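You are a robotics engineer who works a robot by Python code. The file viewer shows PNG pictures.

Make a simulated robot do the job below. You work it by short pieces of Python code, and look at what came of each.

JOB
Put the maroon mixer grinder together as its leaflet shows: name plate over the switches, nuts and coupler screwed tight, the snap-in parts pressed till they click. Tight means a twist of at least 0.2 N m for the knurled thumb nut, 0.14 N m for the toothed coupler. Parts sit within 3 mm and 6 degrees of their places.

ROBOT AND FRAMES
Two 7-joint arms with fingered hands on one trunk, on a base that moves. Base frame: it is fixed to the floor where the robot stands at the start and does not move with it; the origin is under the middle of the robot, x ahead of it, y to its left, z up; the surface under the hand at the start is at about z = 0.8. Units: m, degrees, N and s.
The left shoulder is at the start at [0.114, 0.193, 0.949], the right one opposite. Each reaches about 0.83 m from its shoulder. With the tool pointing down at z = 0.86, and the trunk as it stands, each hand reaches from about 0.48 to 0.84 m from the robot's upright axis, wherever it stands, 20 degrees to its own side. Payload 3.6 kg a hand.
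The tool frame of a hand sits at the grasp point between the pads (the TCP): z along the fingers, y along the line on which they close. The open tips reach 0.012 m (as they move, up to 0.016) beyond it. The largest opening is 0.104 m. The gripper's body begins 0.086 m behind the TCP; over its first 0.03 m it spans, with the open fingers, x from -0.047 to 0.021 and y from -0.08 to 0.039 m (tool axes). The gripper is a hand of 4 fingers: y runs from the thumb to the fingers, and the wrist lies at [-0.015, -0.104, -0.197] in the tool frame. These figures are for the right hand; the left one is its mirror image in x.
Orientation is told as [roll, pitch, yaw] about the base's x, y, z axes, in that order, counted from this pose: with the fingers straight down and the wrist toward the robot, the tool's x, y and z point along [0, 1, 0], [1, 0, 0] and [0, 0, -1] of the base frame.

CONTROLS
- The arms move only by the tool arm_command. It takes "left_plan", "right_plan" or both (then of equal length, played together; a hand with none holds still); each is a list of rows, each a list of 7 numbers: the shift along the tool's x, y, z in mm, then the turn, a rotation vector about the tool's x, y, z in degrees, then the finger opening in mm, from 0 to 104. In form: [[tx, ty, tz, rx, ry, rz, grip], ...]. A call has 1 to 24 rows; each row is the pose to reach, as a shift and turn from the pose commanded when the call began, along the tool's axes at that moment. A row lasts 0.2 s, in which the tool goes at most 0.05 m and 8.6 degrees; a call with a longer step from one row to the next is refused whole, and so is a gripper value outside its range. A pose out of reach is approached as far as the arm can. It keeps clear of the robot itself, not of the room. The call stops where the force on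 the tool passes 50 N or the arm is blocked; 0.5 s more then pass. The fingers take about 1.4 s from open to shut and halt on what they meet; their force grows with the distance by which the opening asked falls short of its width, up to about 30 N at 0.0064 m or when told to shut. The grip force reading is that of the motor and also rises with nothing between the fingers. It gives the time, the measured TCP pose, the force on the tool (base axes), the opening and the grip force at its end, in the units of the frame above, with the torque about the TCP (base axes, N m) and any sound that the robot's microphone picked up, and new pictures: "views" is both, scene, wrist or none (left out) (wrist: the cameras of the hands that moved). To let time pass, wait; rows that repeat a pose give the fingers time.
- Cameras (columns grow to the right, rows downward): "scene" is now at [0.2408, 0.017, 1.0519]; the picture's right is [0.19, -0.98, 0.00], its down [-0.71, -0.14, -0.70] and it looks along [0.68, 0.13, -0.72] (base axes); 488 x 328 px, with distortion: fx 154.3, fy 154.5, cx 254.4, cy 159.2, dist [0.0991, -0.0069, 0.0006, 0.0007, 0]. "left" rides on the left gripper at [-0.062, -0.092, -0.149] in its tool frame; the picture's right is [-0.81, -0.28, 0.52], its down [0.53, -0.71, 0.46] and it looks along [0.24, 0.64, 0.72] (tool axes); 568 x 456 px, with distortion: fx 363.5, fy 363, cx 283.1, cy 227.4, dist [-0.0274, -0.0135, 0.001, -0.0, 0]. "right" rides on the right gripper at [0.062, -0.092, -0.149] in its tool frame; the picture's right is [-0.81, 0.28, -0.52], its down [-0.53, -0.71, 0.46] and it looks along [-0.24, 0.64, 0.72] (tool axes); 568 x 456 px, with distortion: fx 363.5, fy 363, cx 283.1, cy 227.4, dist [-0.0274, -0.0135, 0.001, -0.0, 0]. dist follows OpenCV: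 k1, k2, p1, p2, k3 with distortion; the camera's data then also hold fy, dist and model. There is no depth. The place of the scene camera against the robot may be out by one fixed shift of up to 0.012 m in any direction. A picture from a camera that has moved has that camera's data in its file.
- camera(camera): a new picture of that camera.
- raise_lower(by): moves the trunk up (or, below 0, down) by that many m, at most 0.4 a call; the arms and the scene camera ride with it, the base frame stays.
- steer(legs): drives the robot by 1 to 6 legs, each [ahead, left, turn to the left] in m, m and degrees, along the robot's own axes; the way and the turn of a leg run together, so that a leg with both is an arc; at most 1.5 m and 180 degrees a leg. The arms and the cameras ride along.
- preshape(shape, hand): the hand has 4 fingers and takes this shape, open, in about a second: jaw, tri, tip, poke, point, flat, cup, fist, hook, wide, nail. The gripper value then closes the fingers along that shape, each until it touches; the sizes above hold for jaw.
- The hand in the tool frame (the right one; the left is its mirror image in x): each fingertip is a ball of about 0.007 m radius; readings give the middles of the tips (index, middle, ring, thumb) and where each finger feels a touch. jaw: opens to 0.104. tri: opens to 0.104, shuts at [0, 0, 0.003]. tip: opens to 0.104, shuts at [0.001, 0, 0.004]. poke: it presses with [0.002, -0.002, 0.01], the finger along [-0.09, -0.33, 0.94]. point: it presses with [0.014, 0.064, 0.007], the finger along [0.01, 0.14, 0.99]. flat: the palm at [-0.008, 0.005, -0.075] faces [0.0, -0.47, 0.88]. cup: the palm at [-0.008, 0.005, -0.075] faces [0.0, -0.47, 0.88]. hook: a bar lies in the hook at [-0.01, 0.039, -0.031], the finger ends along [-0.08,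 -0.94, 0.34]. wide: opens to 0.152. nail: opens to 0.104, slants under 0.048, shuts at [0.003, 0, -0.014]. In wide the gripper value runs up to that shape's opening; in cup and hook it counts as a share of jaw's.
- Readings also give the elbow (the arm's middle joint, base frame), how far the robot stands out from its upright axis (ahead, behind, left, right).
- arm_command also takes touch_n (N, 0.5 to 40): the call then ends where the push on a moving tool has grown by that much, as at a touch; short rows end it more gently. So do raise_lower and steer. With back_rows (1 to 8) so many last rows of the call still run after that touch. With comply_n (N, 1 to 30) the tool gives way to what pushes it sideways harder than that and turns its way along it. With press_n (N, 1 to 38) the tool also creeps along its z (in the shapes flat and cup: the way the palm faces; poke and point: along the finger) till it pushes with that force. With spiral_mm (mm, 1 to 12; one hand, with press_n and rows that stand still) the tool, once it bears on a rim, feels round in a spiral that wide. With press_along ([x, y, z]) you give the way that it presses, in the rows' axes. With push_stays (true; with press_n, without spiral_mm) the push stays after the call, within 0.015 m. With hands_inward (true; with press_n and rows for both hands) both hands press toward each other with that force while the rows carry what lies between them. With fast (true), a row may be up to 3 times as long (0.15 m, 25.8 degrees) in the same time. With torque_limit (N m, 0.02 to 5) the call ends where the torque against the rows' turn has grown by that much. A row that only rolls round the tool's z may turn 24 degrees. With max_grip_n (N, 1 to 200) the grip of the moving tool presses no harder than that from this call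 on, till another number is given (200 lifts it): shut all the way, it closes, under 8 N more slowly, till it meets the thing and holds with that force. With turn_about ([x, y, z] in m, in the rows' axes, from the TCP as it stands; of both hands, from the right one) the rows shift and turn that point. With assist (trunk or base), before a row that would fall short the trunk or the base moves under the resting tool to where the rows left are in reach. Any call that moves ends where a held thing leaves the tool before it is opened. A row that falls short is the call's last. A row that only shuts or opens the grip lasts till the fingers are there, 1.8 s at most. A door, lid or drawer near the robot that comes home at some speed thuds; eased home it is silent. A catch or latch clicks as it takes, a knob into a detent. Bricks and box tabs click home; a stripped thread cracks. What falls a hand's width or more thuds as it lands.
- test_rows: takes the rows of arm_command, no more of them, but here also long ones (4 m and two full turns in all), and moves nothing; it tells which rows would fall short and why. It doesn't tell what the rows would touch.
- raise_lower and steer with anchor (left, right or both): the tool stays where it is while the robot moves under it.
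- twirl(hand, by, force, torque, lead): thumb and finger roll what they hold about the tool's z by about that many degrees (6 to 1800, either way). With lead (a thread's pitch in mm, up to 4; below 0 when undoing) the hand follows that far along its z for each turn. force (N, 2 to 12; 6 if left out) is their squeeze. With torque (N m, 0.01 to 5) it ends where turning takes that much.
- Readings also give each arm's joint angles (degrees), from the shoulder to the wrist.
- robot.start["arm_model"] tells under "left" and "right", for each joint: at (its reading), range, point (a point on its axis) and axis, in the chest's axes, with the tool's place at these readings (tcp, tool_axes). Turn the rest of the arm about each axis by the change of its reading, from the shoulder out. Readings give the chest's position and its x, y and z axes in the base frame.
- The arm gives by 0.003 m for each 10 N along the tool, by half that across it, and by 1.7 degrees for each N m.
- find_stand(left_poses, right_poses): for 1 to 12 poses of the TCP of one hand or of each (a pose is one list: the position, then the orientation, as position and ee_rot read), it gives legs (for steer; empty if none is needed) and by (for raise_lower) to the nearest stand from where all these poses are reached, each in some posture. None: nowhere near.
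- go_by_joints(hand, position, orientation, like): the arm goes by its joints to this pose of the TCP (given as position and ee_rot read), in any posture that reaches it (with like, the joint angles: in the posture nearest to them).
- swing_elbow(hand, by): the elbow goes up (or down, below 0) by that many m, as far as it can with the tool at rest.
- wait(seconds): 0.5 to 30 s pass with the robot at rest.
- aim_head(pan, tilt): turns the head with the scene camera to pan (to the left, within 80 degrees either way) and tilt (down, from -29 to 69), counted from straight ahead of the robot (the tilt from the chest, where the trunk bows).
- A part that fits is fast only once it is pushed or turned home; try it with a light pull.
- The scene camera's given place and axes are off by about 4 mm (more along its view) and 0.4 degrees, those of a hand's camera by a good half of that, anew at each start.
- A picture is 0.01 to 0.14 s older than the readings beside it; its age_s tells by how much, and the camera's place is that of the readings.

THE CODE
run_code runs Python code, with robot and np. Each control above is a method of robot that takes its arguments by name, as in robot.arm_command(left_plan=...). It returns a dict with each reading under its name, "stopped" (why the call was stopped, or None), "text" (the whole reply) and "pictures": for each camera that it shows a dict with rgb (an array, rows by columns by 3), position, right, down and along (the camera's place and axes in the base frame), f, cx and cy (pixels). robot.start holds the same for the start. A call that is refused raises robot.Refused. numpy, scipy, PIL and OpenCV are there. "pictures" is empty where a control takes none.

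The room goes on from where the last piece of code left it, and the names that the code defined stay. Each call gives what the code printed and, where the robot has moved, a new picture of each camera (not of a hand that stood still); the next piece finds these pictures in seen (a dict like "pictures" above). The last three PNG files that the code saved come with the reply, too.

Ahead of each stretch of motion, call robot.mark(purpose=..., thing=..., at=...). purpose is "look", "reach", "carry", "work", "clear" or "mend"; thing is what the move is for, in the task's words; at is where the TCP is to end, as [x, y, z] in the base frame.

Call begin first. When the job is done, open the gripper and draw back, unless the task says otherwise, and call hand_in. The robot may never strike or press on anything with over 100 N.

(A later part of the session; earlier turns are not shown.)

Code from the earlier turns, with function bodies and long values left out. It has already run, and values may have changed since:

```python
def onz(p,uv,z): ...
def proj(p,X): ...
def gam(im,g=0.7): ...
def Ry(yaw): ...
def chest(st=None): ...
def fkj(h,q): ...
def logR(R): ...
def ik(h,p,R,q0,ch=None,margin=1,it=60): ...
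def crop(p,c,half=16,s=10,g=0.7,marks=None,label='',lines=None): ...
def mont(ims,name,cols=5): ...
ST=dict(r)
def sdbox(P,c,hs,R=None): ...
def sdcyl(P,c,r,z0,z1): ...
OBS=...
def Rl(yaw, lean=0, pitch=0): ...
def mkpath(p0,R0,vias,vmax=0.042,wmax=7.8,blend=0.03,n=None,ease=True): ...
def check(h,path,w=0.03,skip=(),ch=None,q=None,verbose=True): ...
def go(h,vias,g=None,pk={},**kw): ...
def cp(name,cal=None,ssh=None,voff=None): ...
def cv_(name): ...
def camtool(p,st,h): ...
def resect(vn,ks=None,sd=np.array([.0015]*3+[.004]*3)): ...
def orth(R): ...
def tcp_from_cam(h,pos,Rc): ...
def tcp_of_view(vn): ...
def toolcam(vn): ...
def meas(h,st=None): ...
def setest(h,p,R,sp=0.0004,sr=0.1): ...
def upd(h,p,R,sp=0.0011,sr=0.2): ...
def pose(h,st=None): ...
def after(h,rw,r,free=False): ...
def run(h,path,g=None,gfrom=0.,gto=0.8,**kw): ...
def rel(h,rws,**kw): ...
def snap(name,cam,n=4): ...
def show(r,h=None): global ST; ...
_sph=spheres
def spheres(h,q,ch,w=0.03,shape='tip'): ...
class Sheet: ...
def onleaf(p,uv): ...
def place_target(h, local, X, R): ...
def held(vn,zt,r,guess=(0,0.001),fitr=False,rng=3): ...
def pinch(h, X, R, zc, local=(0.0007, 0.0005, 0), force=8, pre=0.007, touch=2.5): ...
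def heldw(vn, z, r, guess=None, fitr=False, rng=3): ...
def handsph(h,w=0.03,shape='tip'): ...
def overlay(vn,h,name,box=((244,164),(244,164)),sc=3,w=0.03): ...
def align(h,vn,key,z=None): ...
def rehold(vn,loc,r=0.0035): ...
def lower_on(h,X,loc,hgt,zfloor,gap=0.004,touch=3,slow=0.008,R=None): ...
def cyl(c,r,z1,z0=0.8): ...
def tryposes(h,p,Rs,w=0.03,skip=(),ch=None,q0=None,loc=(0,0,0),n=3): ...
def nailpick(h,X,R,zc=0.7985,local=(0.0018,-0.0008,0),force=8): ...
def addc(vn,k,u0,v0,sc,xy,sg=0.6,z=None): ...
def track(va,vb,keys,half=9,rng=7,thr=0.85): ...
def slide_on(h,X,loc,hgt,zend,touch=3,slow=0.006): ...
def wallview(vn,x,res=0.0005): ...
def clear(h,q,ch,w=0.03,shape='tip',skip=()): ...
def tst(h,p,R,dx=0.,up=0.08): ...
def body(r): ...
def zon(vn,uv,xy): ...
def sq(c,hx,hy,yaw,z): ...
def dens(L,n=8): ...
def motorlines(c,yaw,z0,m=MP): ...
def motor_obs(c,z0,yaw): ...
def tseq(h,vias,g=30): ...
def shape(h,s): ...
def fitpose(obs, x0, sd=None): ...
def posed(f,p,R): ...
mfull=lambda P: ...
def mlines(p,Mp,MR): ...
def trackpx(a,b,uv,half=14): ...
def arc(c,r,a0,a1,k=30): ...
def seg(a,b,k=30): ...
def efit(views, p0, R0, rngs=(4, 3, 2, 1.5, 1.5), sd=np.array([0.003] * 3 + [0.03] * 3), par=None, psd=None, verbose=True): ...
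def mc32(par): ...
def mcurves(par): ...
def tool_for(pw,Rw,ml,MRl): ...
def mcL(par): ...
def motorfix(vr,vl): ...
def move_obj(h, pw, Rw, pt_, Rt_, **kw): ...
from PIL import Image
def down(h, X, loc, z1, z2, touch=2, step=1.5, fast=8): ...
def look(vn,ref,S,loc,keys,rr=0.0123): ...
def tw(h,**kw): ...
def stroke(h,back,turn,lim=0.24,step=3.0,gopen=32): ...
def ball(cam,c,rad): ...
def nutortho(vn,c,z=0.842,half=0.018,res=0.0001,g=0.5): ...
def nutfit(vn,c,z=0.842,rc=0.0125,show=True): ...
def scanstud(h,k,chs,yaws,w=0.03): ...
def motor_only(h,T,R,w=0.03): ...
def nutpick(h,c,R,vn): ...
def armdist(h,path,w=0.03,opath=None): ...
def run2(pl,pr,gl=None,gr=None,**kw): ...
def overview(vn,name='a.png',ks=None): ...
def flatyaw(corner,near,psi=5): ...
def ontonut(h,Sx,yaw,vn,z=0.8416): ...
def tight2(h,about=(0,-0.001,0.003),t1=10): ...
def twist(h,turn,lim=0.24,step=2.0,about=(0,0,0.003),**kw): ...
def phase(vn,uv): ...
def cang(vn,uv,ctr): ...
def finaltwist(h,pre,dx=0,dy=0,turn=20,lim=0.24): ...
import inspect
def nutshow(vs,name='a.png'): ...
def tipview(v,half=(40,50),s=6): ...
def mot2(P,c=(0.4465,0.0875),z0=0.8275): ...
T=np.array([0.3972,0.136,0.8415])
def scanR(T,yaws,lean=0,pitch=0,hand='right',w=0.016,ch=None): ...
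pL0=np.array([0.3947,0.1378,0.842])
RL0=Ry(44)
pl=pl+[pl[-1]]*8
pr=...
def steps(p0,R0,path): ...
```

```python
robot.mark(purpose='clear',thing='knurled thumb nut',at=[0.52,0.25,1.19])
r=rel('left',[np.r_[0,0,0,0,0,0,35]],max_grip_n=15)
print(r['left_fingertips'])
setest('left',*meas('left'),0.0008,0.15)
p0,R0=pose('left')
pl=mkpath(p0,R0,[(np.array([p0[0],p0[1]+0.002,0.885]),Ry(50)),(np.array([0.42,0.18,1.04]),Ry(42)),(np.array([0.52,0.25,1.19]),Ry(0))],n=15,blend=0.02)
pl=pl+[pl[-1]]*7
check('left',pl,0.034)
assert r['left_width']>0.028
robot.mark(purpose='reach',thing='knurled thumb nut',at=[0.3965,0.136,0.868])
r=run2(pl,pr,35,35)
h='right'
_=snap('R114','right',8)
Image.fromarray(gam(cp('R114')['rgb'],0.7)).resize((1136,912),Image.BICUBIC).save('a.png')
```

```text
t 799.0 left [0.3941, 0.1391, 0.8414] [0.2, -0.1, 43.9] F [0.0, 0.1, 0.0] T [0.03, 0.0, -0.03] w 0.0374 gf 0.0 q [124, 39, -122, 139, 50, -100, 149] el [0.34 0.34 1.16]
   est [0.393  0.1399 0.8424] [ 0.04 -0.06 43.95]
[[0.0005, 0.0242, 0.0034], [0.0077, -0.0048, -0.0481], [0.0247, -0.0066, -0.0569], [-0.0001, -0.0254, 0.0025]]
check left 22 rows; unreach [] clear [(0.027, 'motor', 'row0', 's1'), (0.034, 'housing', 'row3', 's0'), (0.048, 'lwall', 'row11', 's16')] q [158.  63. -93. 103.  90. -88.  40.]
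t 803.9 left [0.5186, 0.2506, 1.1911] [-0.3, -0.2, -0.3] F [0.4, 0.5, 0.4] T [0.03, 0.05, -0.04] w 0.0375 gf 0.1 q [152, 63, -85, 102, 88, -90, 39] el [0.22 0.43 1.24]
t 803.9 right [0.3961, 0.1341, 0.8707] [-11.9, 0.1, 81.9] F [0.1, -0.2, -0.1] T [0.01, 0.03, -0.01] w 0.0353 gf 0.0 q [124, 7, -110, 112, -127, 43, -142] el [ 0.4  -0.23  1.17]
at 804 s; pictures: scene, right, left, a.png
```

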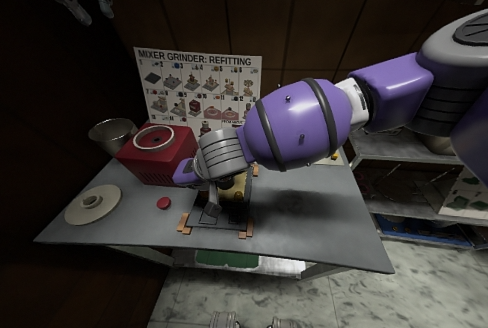

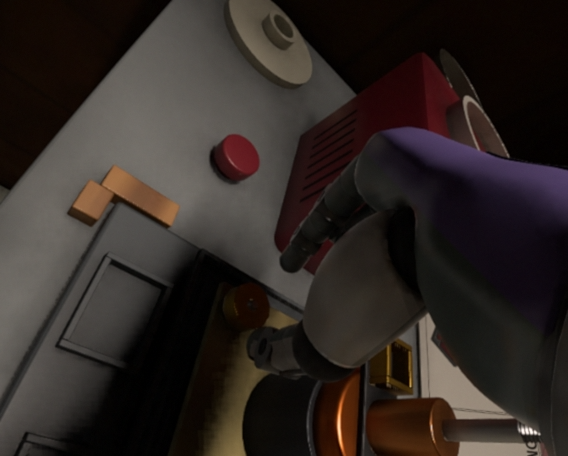

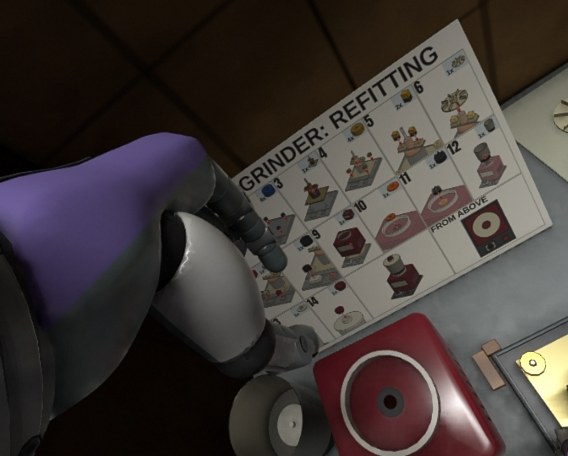

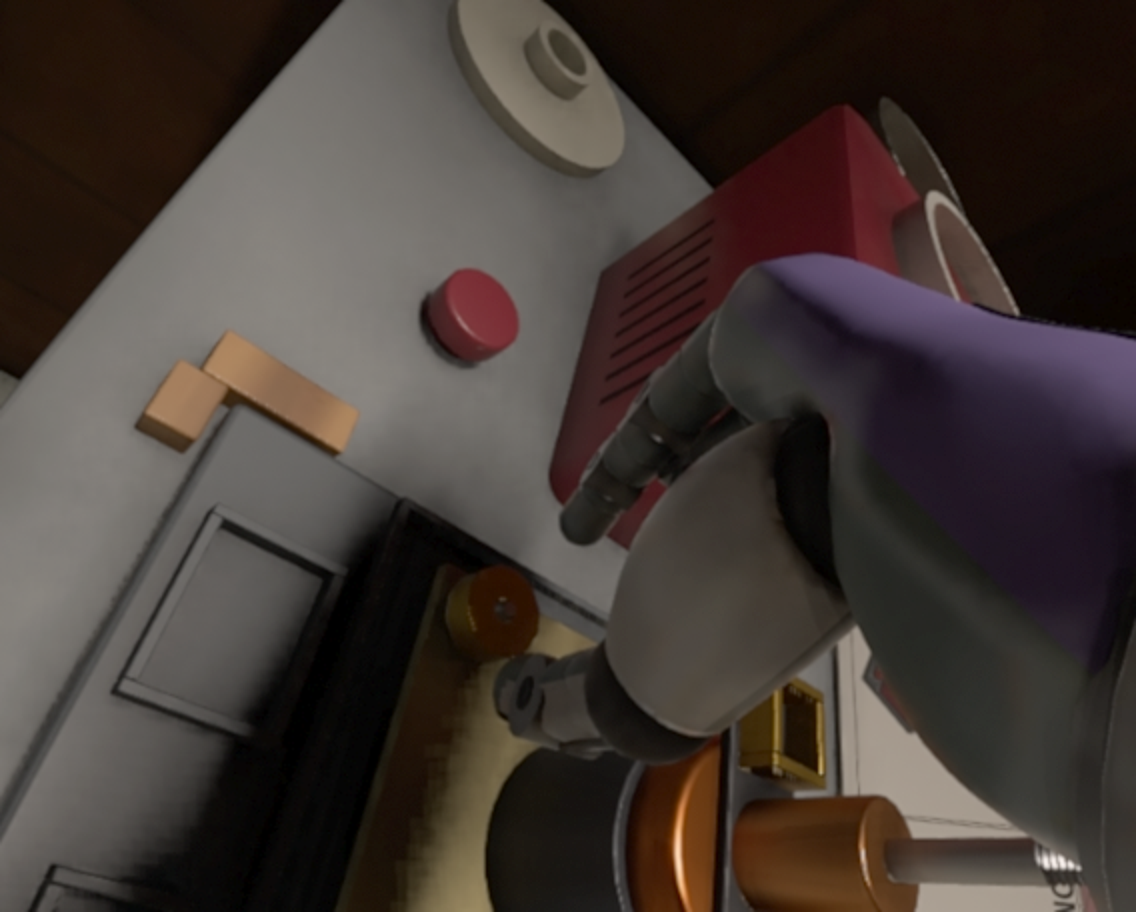

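```python
_=snap('L40','left',8)
mont([crop(cp('R114'),(250,305),35,8,g=0.45)],'a.png')
nutshow([('R114',(252.5,305))],'b.png')
print(pose('right')[0])
```

```text
R114 [0.3984 0.136  0.8443]
[0.3966 0.1348 0.87  ]
at 804 s; pictures: a.png, b.png
```

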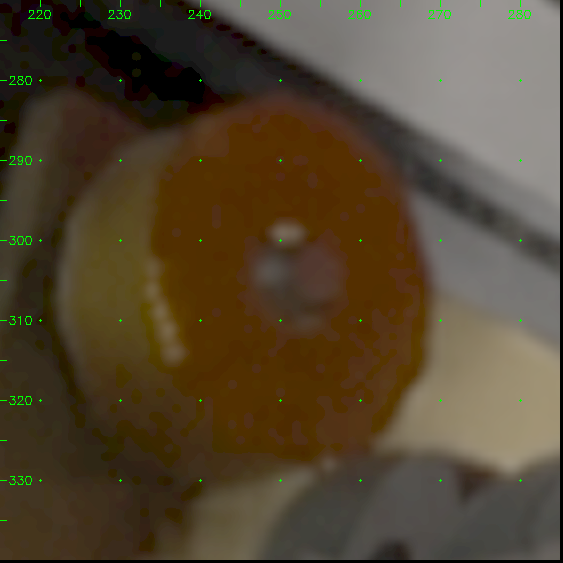

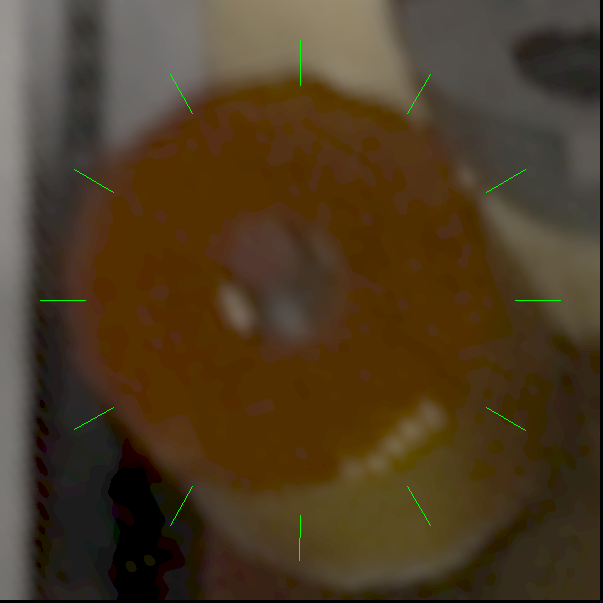

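```python
R=Rl(82,-12);Tn=np.array([0.3984,0.1362,0.8385])-R@np.array([0.0005,0,0.003])
robot.mark(purpose='reach',thing='knurled thumb nut',at=Tn.tolist())
r=go(h,[(Tn+[0,0,0.012],R),(Tn,R)],34,pk=dict(vmax=0.011,blend=0.005))
_=snap('R115','right',8)
mont([tipview(v) for v in ('R95','R115')],'a.png',3)
P_,R_=tcp_of_view('R115');print(P_+R_@np.array([0.0005,0,0.003]))
```

```text
t 805.2 right [0.3989, 0.1364, 0.8404] [-11.9, 0.1, 81.9] F [-0.4, 0.2, 0.6] T [-0.04, -0.02, -0.03] w 0.0347 gf 0.0 q [120, 6, -112, 109, -131, 42, -141] el [ 0.4  -0.23  1.14]
   est [0.3985 0.1363 0.8412] [-11.97   0.03  81.97]
[0.3988 0.1365 0.8379]
at 805 s; pictures: scene, right, a.png
```

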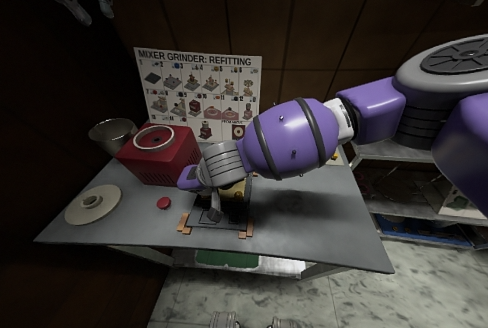

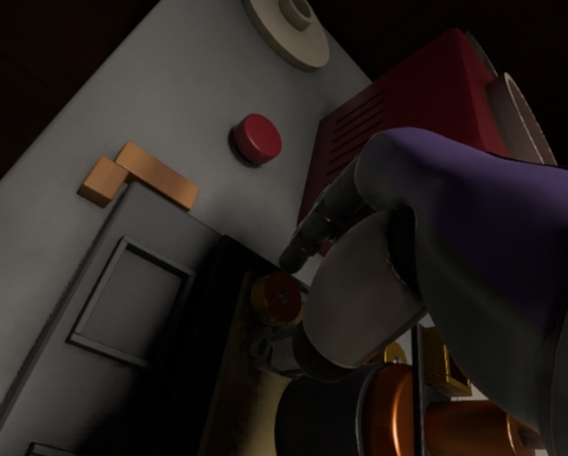

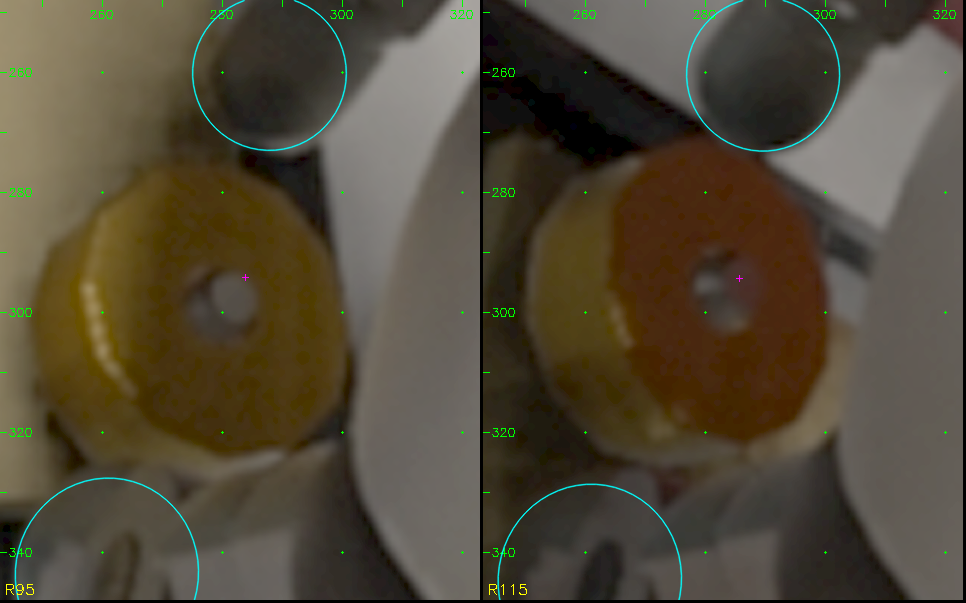

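```python
robot.mark(purpose='work',thing='knurled thumb nut',at=Tn.tolist())
r=rel(h,[np.r_[0,0,0,0,0,0,0]],max_grip_n=16)
ft=np.array(r['right_fingertips']);print(ft[[0,3]]);Ft=pose(h)[1].T@np.array(r['right_wrist_force']);print('Ftool',Ft.round(1))
if abs(Ft[0])<4.5 and abs(ft[3,0])<0.004:
    r=twist(h,21,0.27,step=7.1,about=(0.0005,0,0.003),max_grip_n=23)
    print('Ftool',(pose(h)[1].T@np.array(r['right_wrist_force'])).round(1))
_=snap('R116','right',8)
mont([tipview(v) for v in ('R115','R116')],'a.png',3)
nutshow([('R115',(284,296)),('R116',(284,296))],'b.png')
```

```text
t 806.5 right [0.3963, 0.1374, 0.8415] [-11.9, 0.0, 81.9] F [-1.0, 0.2, 10.5] T [0.09, 0.04, -0.13] w 0.0105 gf 15.8 q [121, 6, -112, 109, -131, 42, -141] el [ 0.4  -0.23  1.14]
   est [0.3981 0.1367 0.841 ] [-11.93   0.04  81.94]
[[ 0.001   0.0124  0.0056]
 [ 0.0002 -0.016   0.0032]]
Ftool [ -1.2   0.1 -10.5]
t 807.9 right [0.398, 0.1384, 0.8412] [-11.9, -0.3, 61.5] F [-1.4, 4.8, 2.0] T [-0.04, -0.06, 0.04] w 0.0056 gf 22.9 q [115, 3, -108, 111, -140, 62, -120] el [ 0.4  -0.21  1.12]
  >> right_touch: [[0.0011, 0.0102, 0.005], -, -, [-0.0048, -0.0131, 0.0021]]
   est [0.3981 0.1371 0.8411] [-11.92  -0.06  61.11]
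[0.0016, 0.0107, 0.0049] [-0.0058, -0.0141, 0.0019]
Ftool [ 3.1  3.5 -2.7]
R115 [0.3978 0.1352 0.8443]
R116 [0.3973 0.1365 0.8443]
at 808 s; pictures: scene, right, a.png, b.png
```

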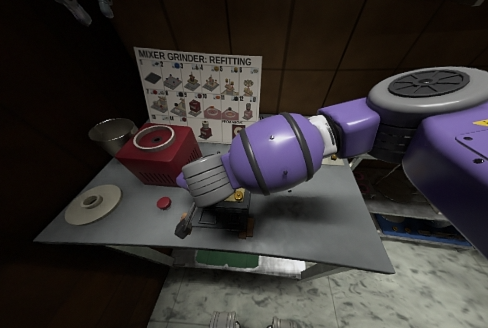

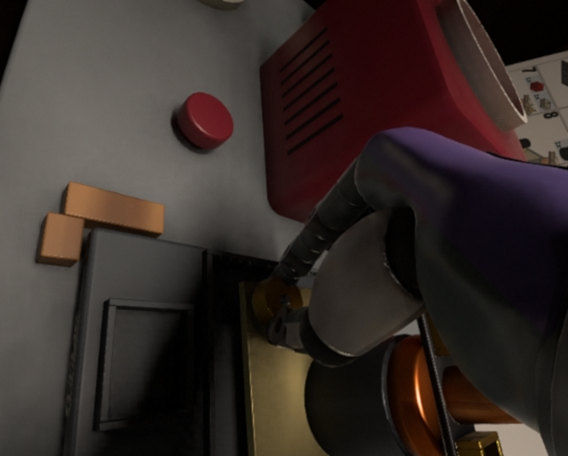

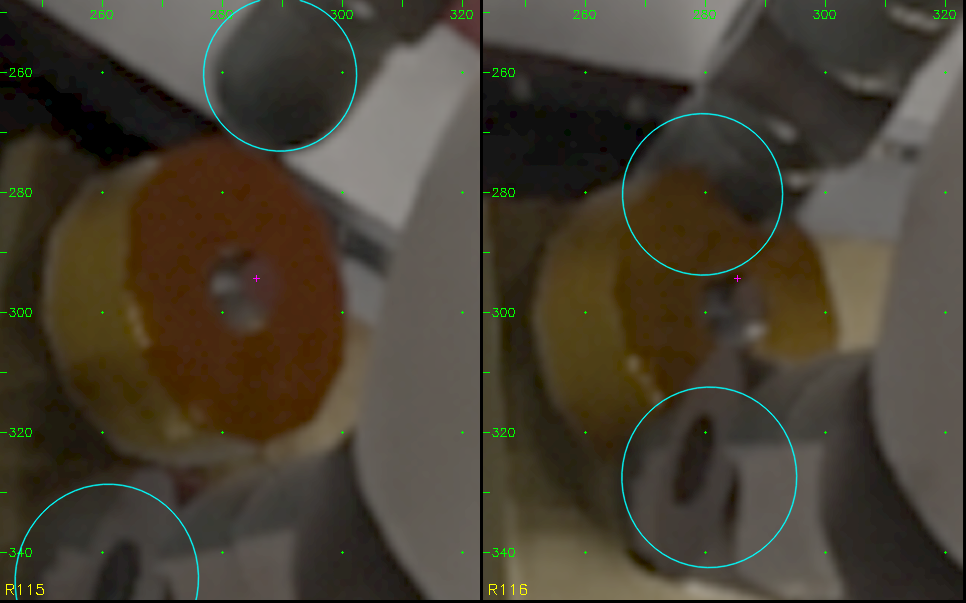

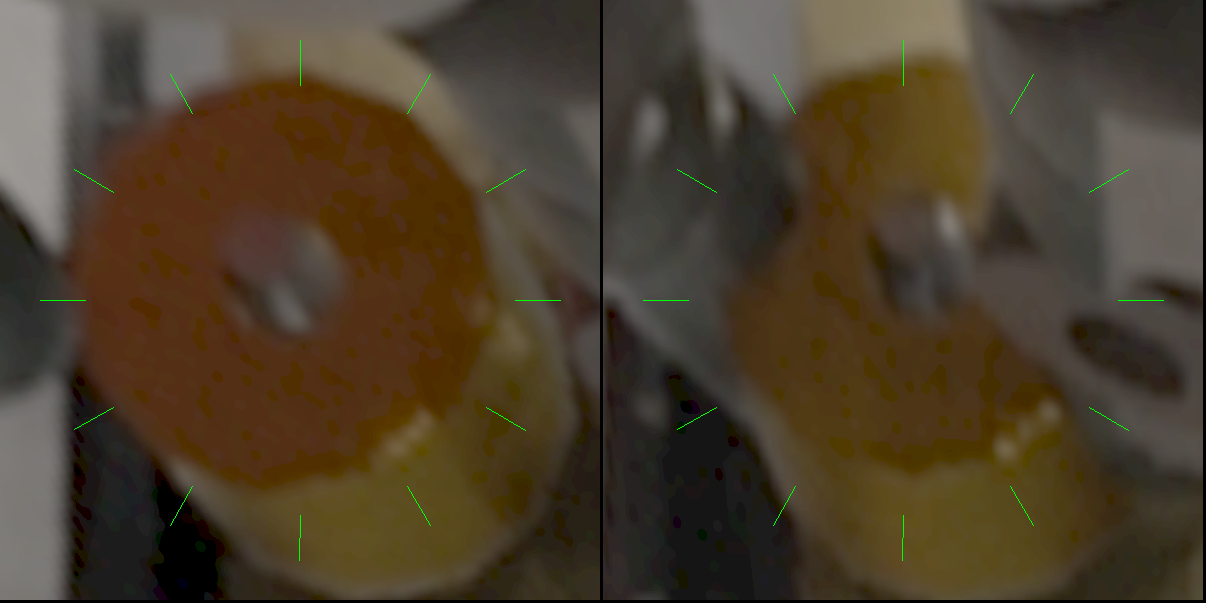

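```python
_=snap('R116','right',24)
def nutover(v,c,angs,half=32,s=9,g=0.45,H=0.0095):
    q=cv_(v);out=[]
    for a0 in angs:
        L=[]
        if a0 is not None:
            a=np.radians(a0)+np.arange(13)*np.pi/6
            for z in (0.842,0.842-H): L.append(proj(q,np.stack([c[0]+0.0125*np.cos(a),c[1]+0.0125*np.sin(a),np.full(13,z)],1)))
        im=crop(cp(v),proj(cp(v),np.array([[c[0],c[1],0.838]]))[0],half,s,g=g,label='%s %s'%(v,a0),marks=None if not L else np.concatenate(L))
        out.append(im)
    return out
c116=onz(cp('R116'),np.array([285.5,299.5]),0.842);c115=onz(cp('R115'),np.array([283,296.5]),0.842)
mont(nutover('R115',c115,[None,-7],s=9)+nutover('R116',c116,[None,0],s=9),'a.png',2)
print(c115,c116)
nutfit('R115',c115);nutfit('R116',c116)
```

```text
[0.399  0.1361 0.842 ] [0.4004 0.1357 0.842 ]
R115 angle 27 [-0.28  0.25  0.34] [np.float64(1.417), np.float64(1.375), np.float64(1.368), np.float64(1.358), np.float64(1.377), np.float64(1.401), np.float64(1.403), np.float64(1.427), np.float64(1.433), np.float64(1.446)]
R116 angle 24 [-0.74  0.63 -0.2 ] [np.float64(1.063), np.float64(1.032), np.float64(1.035), np.float64(1.037), np.float64(1.051), np.float64(1.063), np.float64(1.067), np.float64(1.069), np.float64(1.091), np.float64(1.073)]
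at 808 s; pictures: a.png
```

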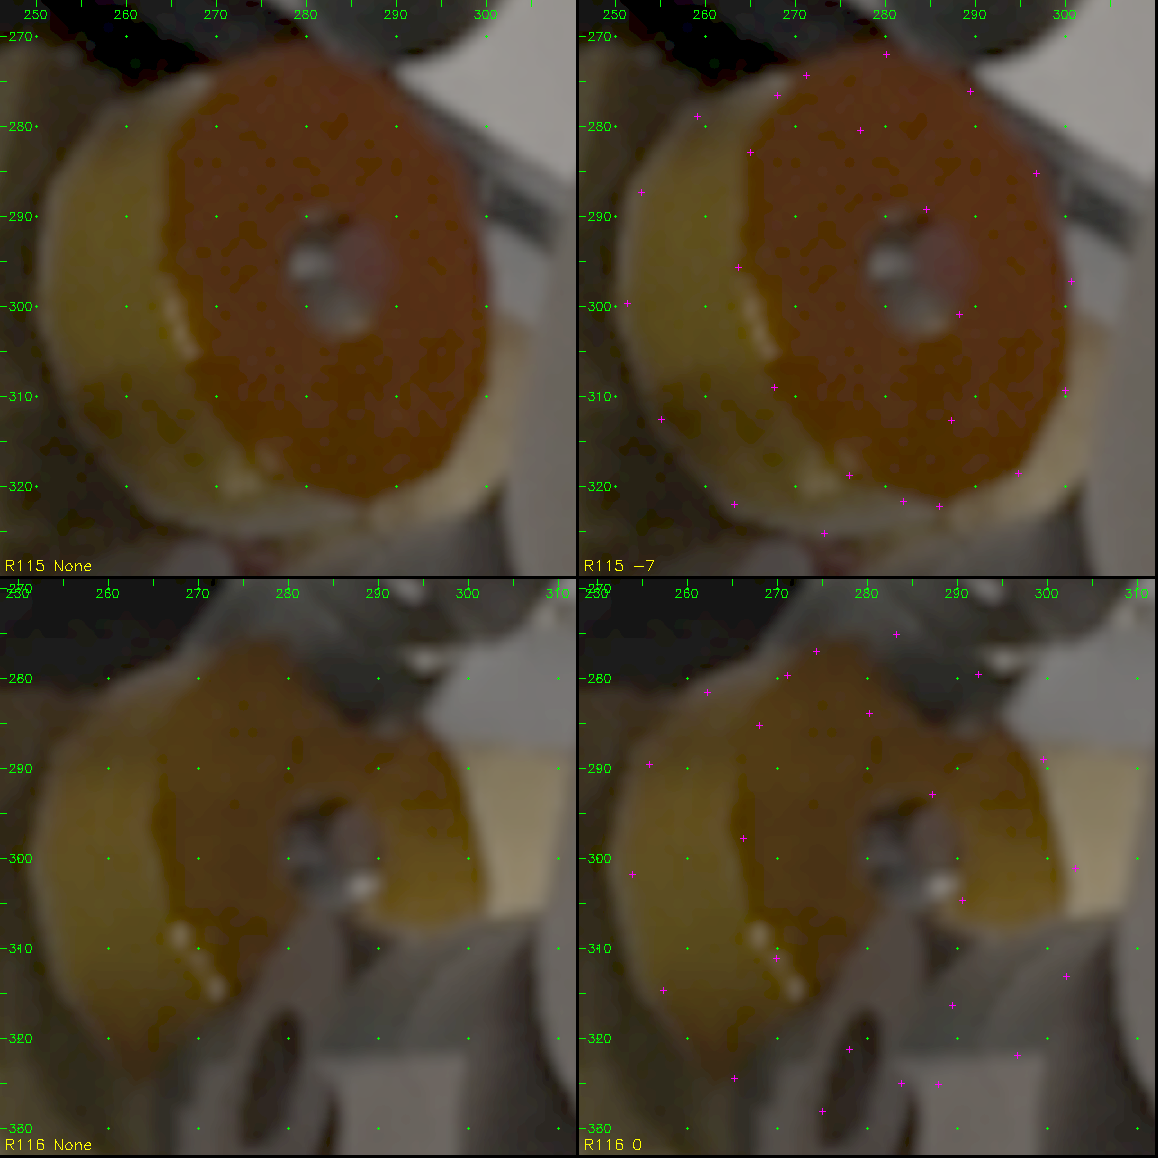

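```python
r=twist(h,9,0.24,step=4.5,about=(0.0,-0.001,0.003),max_grip_n=18)
print('Ftool',(pose(h)[1].T@np.array(r['right_wrist_force'])).round(1))
_=snap('R117','right',12)
mont([tipview(v) for v in ('R116','R117')],'a.png',3)
c117=onz(cp('R117'),np.array([284.5,299.5]),0.842)
mont(nutover('R117',c117,[None,-7],s=9),'b.png',2)
```

```text
t 808.9 right [0.398, 0.1405, 0.842] [-11.6, -0.3, 52.5] F [-2.2, 10.0, 9.2] T [0.74, 0.21, 0.25] w 0.0033 gf 18.6 q [114, 1, -107, 111, -142, 70, -112] el [ 0.39 -0.2   1.11]
  >> right_touch: [[0.0021, 0.0077, 0.005], -, -, [-0.0086, -0.013, 0.0021]]
   est [0.3984 0.138  0.8413] [-11.85  -0.17  52.32]
[0.0017, 0.0086, 0.0054] [-0.0083, -0.015, 0.0018]
Ftool [  5.8   6.6 -10.6]
at 813 s; pictures: scene, right, a.png, b.png
```

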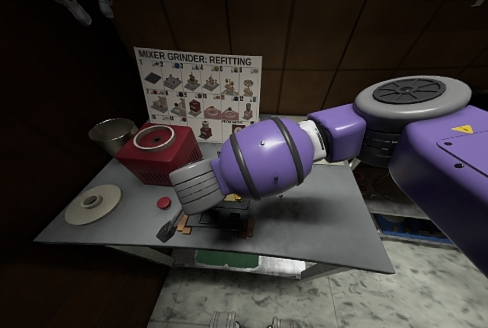

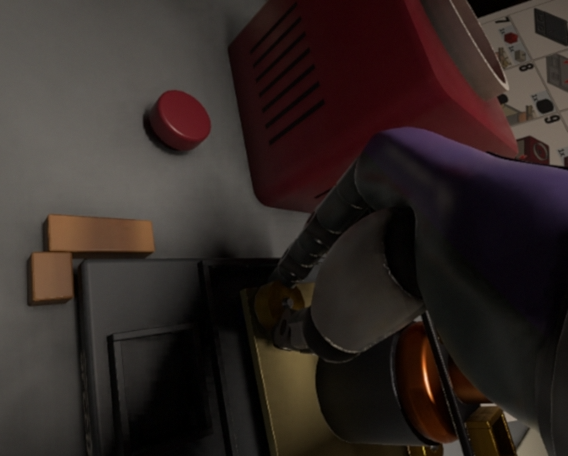

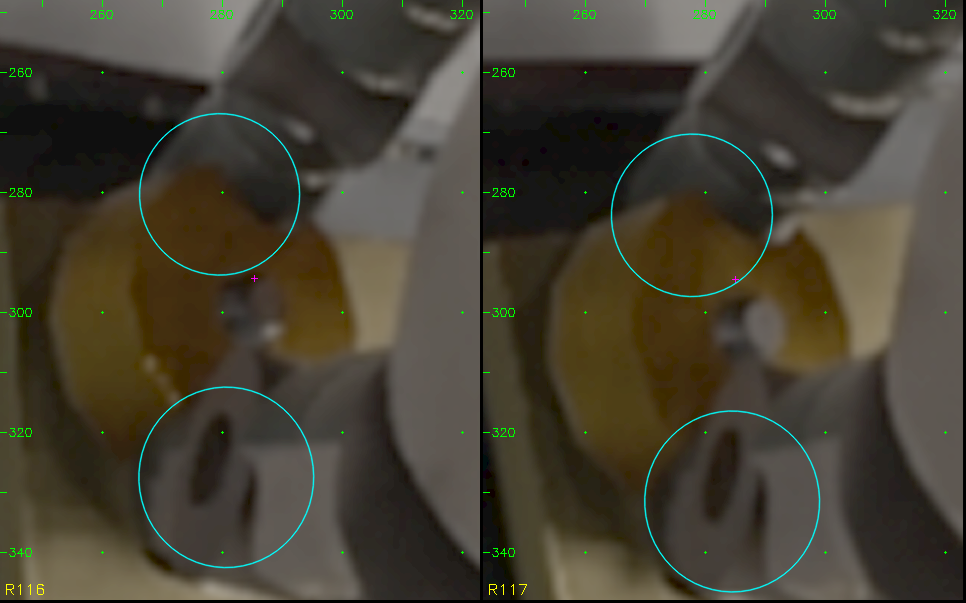

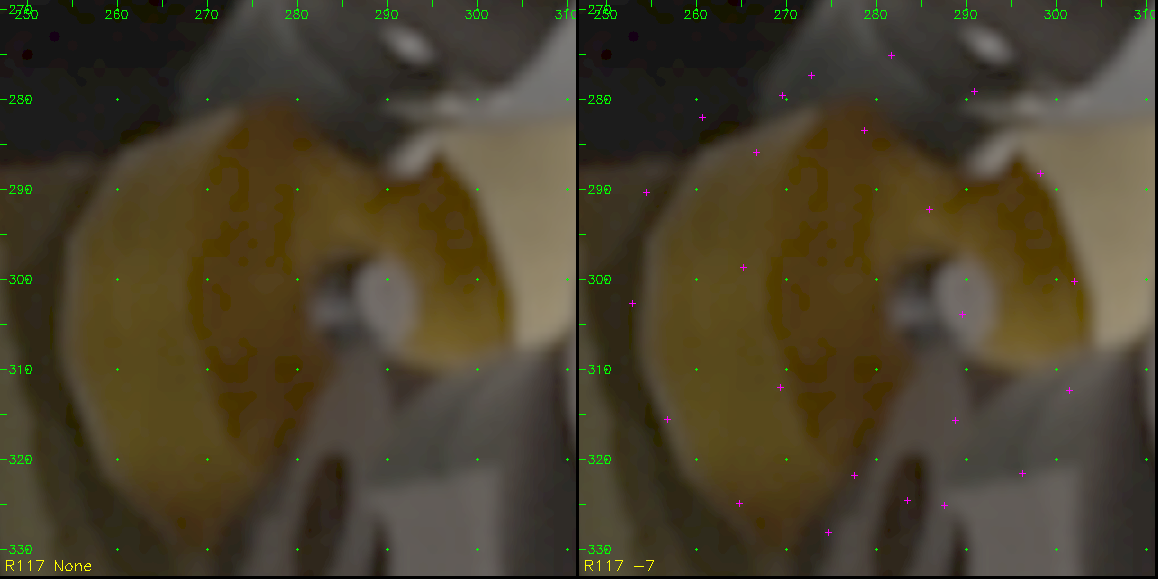

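```python
for i in range(2):
    r=robot.wait(seconds=0.6);show(r,'right');print(r['right_fingertips'])
```

```text
t 813.9 right [0.3976, 0.1408, 0.8418] [-11.5, -0.4, 52.5] F [0.3, 6.7, 1.9] T [0.04, 0.0, 0.06] w 0.0009 gf 18.3 q [114, 1, -107, 111, -142, 70, -112] el [ 0.39 -0.2   1.11]
  >> right_touch: [[0.0017, 0.0076, 0.0046], -, -, [-0.0097, -0.0126, 0.0032]]
[[0.0009, 0.0093, 0.0049], [-0.0076, -0.0024, -0.0595], [-0.0252, -0.0037, -0.0658], [-0.0089, -0.0145, 0.003]]
t 814.9 right [0.3977, 0.1405, 0.842] [-11.6, -0.4, 52.3] F [-1.1, 7.2, 3.8] T [-0.32, -0.07, -0.03] w 0.0 gf 18.1 q [114, 0, -107, 111, -142, 70, -112] el [ 0.39 -0.2   1.11]
  >> right_touch: [[0.0008, 0.0093, 0.0049], -, -, [-0.0089, -0.0131, 0.0033]]
[[0.0009, 0.0093, 0.0049], [-0.0076, -0.0024, -0.0595], [-0.0252, -0.0037, -0.0658], [-0.0089, -0.0145, 0.003]]
at 815 s; pictures: scene
```

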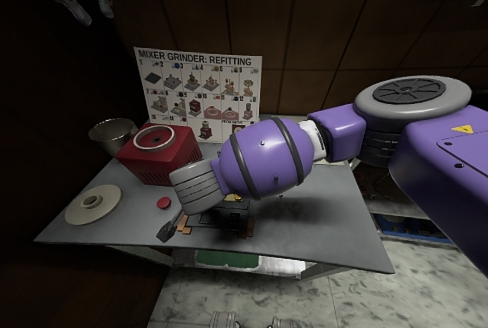

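```python
r=rel(h,[np.r_[0,0,0,0,0,0,34]],max_grip_n=15)
print(r['right_fingertips'])
setest(h,*meas(h),0.0008,0.15)
scanR(np.array([0.3984,0.137,0.8415]),[101,96,90,80],lean=-12,w=0.03)
_=snap('R118','right',16)
mont([tipview(v) for v in ('R115','R118')],'a.png',3)
nutshow([('R115',(284,296)),('R118',(284,296))],'b.png')
```

```text
t 818.4 right [0.3975, 0.1409, 0.8418] [-11.4, -0.5, 52.4] F [-0.6, 0.2, 0.2] T [-0.02, 0.02, 0.0] w 0.0352 gf 0.1 q [114, 0, -107, 111, -142, 70, -112] el [ 0.39 -0.2   1.11]
   est [0.3983 0.1387 0.8414] [-11.72  -0.27  52.34]
[[0.0006, 0.0248, 0.0045], [-0.009, -0.004, -0.0473], [-0.0254, -0.0073, -0.0565], [-0.0003, -0.0254, 0.0029]]
101 err 0 0 motor [(5, 0.01), (15, 0.013), (4, 0.015)] hous 0.036 [ 137.   -2. -129.  104. -112.   12. -159.]
96 err 0 0 motor [(5, 0.013), (15, 0.014), (4, 0.017)] hous 0.037 [ 122.    7. -113.  106. -116.   33. -166.]
90 err 0 0 motor [(15, 0.014), (5, 0.016), (4, 0.018)] hous 0.038 [ 119.    8. -111.  108. -124.   38. -156.]
80 err 0 0 motor [(15, 0.015), (13, 0.022), (4, 0.022)] hous 0.043 [ 117.    7. -109.  110. -133.   46. -141.]
R115 [0.3978 0.1352 0.8443]
R118 [0.3973 0.1402 0.8443]
at 818 s; pictures: scene, right, a.png, b.png
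```

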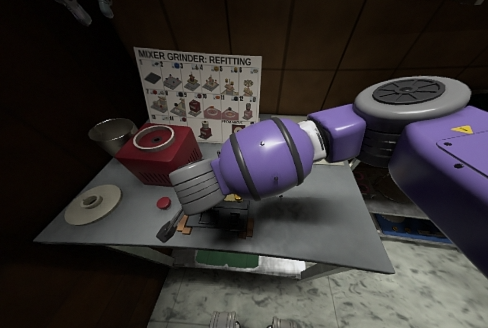

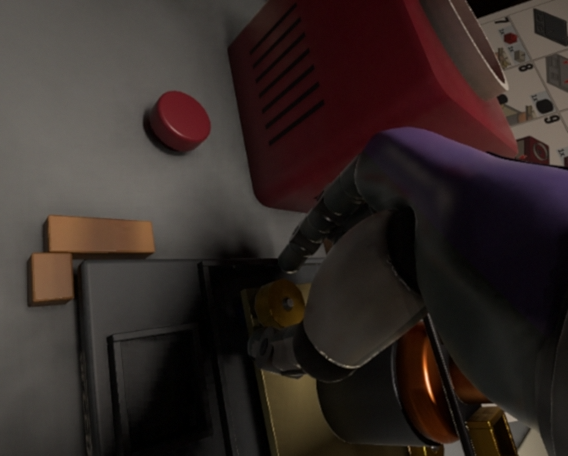

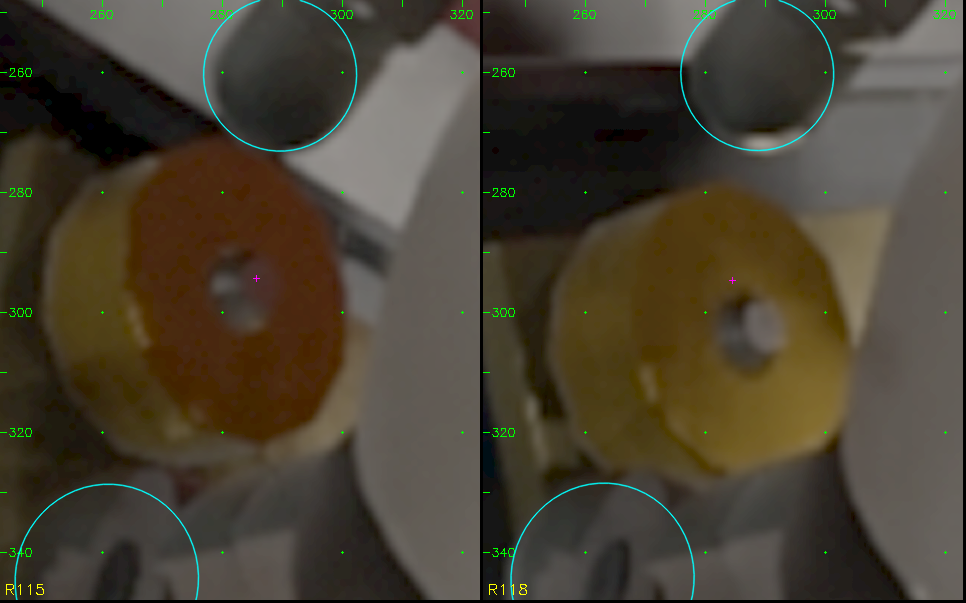

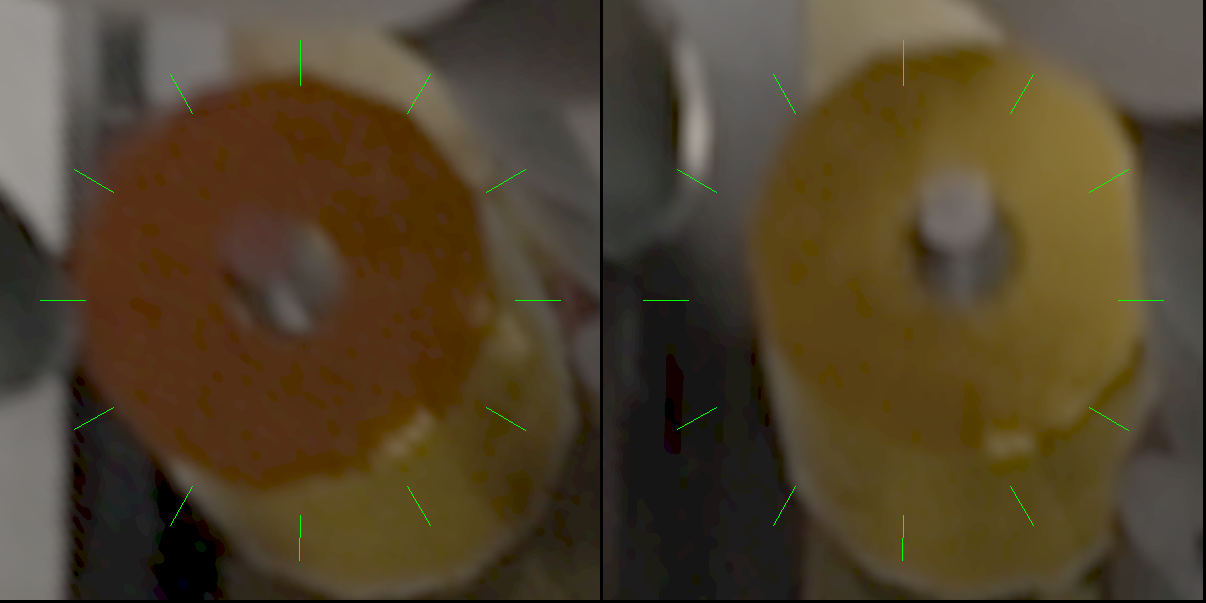

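```python
R=Rl(95,-12);Tn=np.array([0.3990,0.1368,0.8388])-R@np.array([0.0005,0,0.003])
r=go(h,[(Tn,R)],34,pk=dict(wmax=8.0))
_=snap('R119','right',16)
mont([tipview(v) for v in ('R115','R119')],'a.png',3)
nutshow([('R115',(284,296)),('R119',(284,296))],'b.png')
```

```text
t 820.1 right [0.3988, 0.1335, 0.8404] [-12.2, 0.8, 94.6] F [-0.9, -0.1, 3.3] T [-0.07, 0.0, -0.02] w 0.0351 gf 0.1 q [125, 6, -117, 107, -118, 30, -160] el [ 0.39 -0.23  1.17]
   est [0.3988 0.1357 0.8413] [-12.1    0.42  94.79]
R115 [0.3978 0.1352 0.8443]
R119 [0.3991 0.1337 0.8443]
at 820 s; pictures: scene, right, a.png, b.png
```

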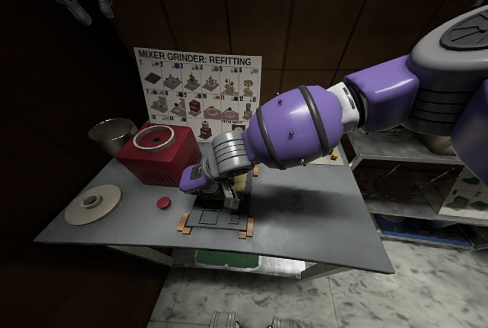

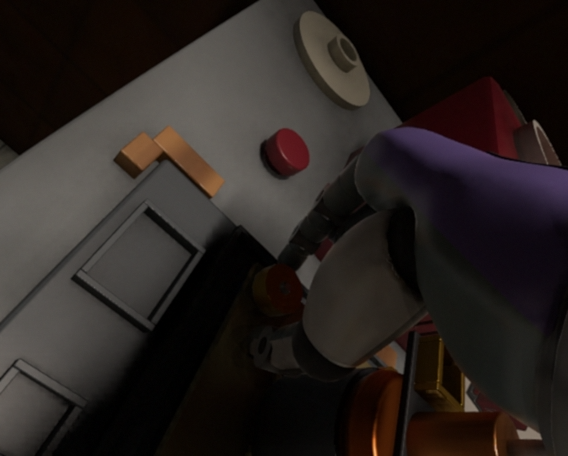

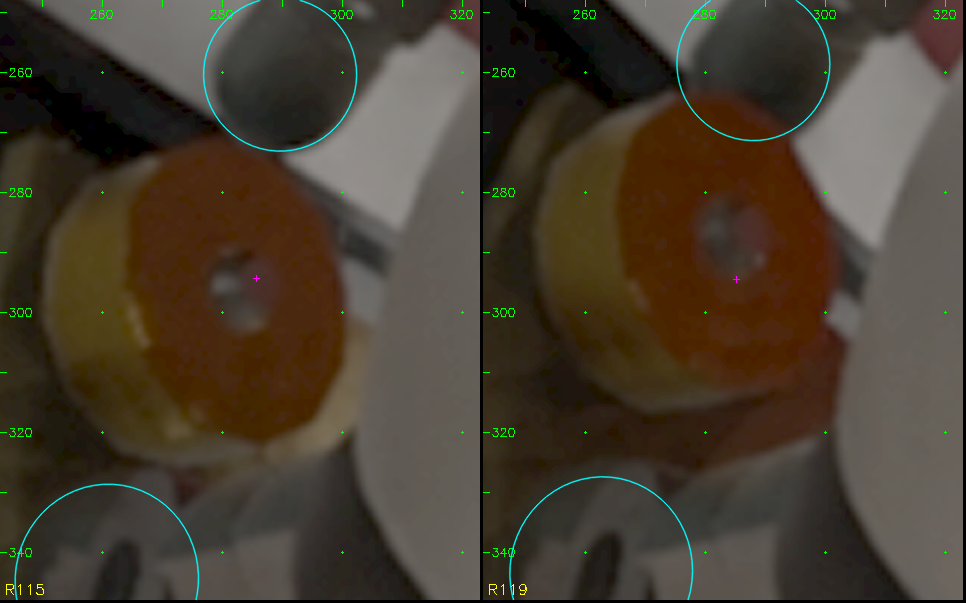

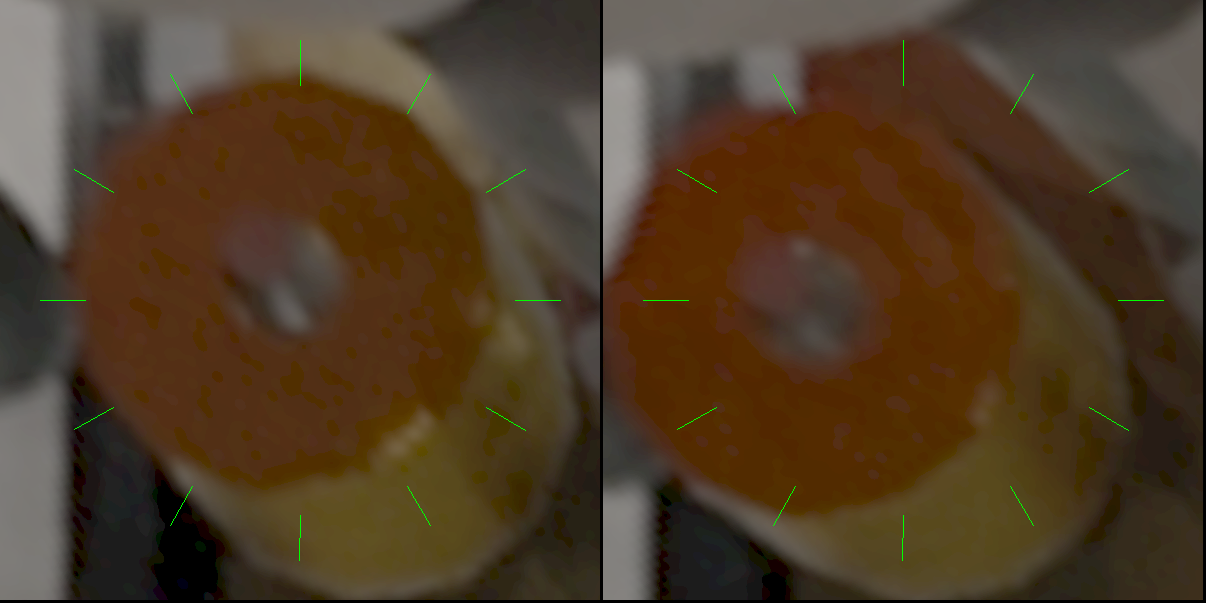

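```python
q=cp('R119');dd=onz(q,np.array([287,288.]),0.8443)-onz(q,np.array([285.3,296.]),0.8443);print(dd)
d=pose(h)[1].T@(dd+[0,0,0.0008])*1000
r=rel(h,[np.r_[d*0.6,0,0,0,33],np.r_[d,0,0,0,32]],max_grip_n=13)
setest(h,*meas(h),0.0008,0.15)
_=snap('R120','right',10)
mont([tipview(v) for v in ('R115','R120')],'a.png',3)
```

```text
[-0.0009  0.0043  0.    ]
t 821.0 right [0.399, 0.1383, 0.8402] [-12.2, 0.9, 94.6] F [-1.1, -0.4, 3.1] T [-0.07, -0.02, -0.03] w 0.0307 gf 0.0 q [125, 5, -116, 106, -118, 30, -160] el [ 0.4  -0.23  1.17]
   est [0.3986 0.1391 0.8416] [-12.17   0.61  94.69]
at 821 s; pictures: scene, right, a.png
```

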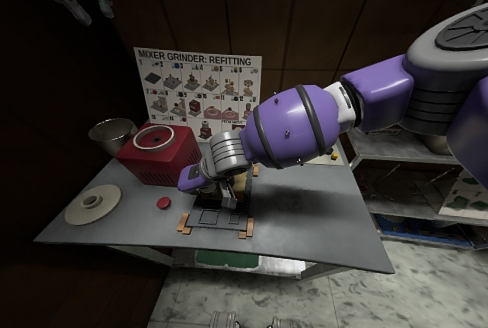

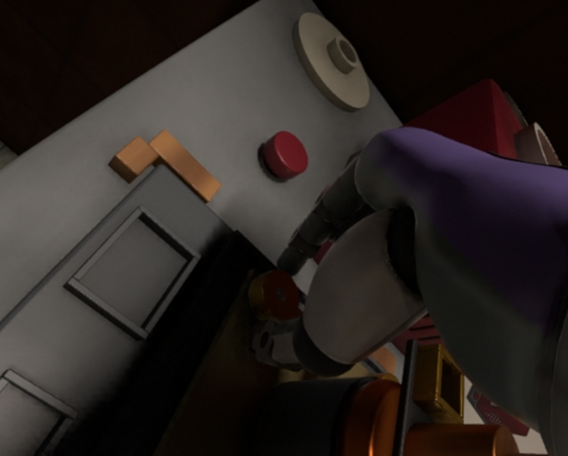

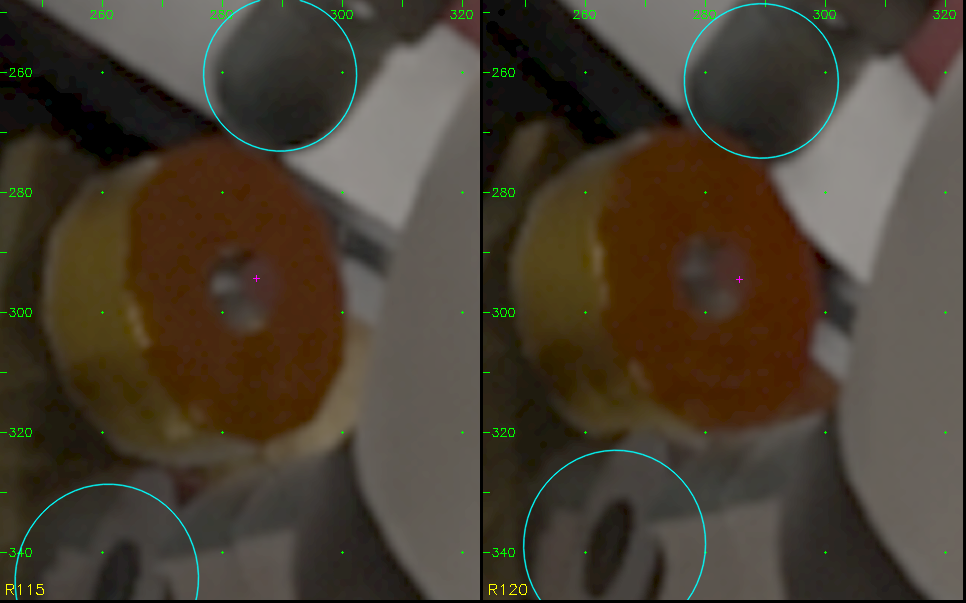

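```python
q=cp('R120');dd=onz(q,np.array([283.5,293.5]),0.8443)-onz(q,np.array([285.3,295.5]),0.8443);print(dd)
d=pose(h)[1].T@(dd*0.7+[0,0,0.0022])*1000
r=rel(h,[np.r_[d*0.6,0,0,0,32],np.r_[d,0,0,0,32]],max_grip_n=13)
r=rel(h,[np.r_[0,0,0,0,0,0,0]],max_grip_n=13)
ft=np.array(r['right_fingertips']);print(ft[[0,3]]);Ft=pose(h)[1].T@np.array(r['right_wrist_force']);print('Ftool',Ft.round(1))
if abs(Ft[0])<3.5 and abs(ft[3,0])<0.004:
    r=twist(h,8,0.27,step=4,about=(0.0005,0,0.003),max_grip_n=26)
    print('Ftool',(pose(h)[1].T@np.array(r['right_wrist_force'])).round(1))
_=snap('R121','right',10)
mont([tipview(v) for v in ('R120','R121')],'a.png',3)
```

```text
[-0.0014  0.0002  0.    ]
t 821.5 right [0.3993, 0.1367, 0.8425] [-12.2, 0.9, 94.5] F [-0.6, 0.0, -0.5] T [0.0, 0.02, 0.01] w 0.0313 gf 0.1 q [125, 5, -116, 106, -118, 30, -160] el [ 0.39 -0.23  1.17]
   est [0.399  0.1377 0.8429] [-12.22   0.86  94.56]
t 822.8 right [0.4, 0.1364, 0.8428] [-12.2, 0.8, 94.5] F [1.8, -0.7, 0.5] T [0.04, -0.01, 0.01] w 0.0192 gf 12.9 q [125, 5, -116, 106, -118, 30, -160] el [ 0.39 -0.23  1.17]
  >> right_touch: [[0.0007, 0.0118, 0.0037], -, -, [0.0007, -0.0129, 0.002]]
   est [0.3992 0.1374 0.8429] [-12.21   0.85  94.54]
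[[-0.0008  0.0159  0.0047]
 [-0.0014 -0.0176  0.0028]]
Ftool [-1.8 -0.8 -0.1]
t 823.8 right [0.4009, 0.136, 0.842] [-12.3, 0.8, 86.6] F [5.4, -0.5, 0.5] T [0.06, 0.0, 0.05] w 0.0147 gf 25.9 q [122, 6, -113, 108, -126, 38, -148] el [ 0.4  -0.23  1.15]
  >> right_touch: [[0.0021, 0.0101, 0.0026], -, -, [-0.0029, -0.0101, 0.0023]]
   est [0.3995 0.1372 0.8427] [-12.23   0.84  86.56]
[0.0012, 0.0133, 0.0028] [-0.0047, -0.0154, 0.0016]
Ftool [-5.4 -0.2  0.7]
at 824 s; pictures: scene, right, a.png
```

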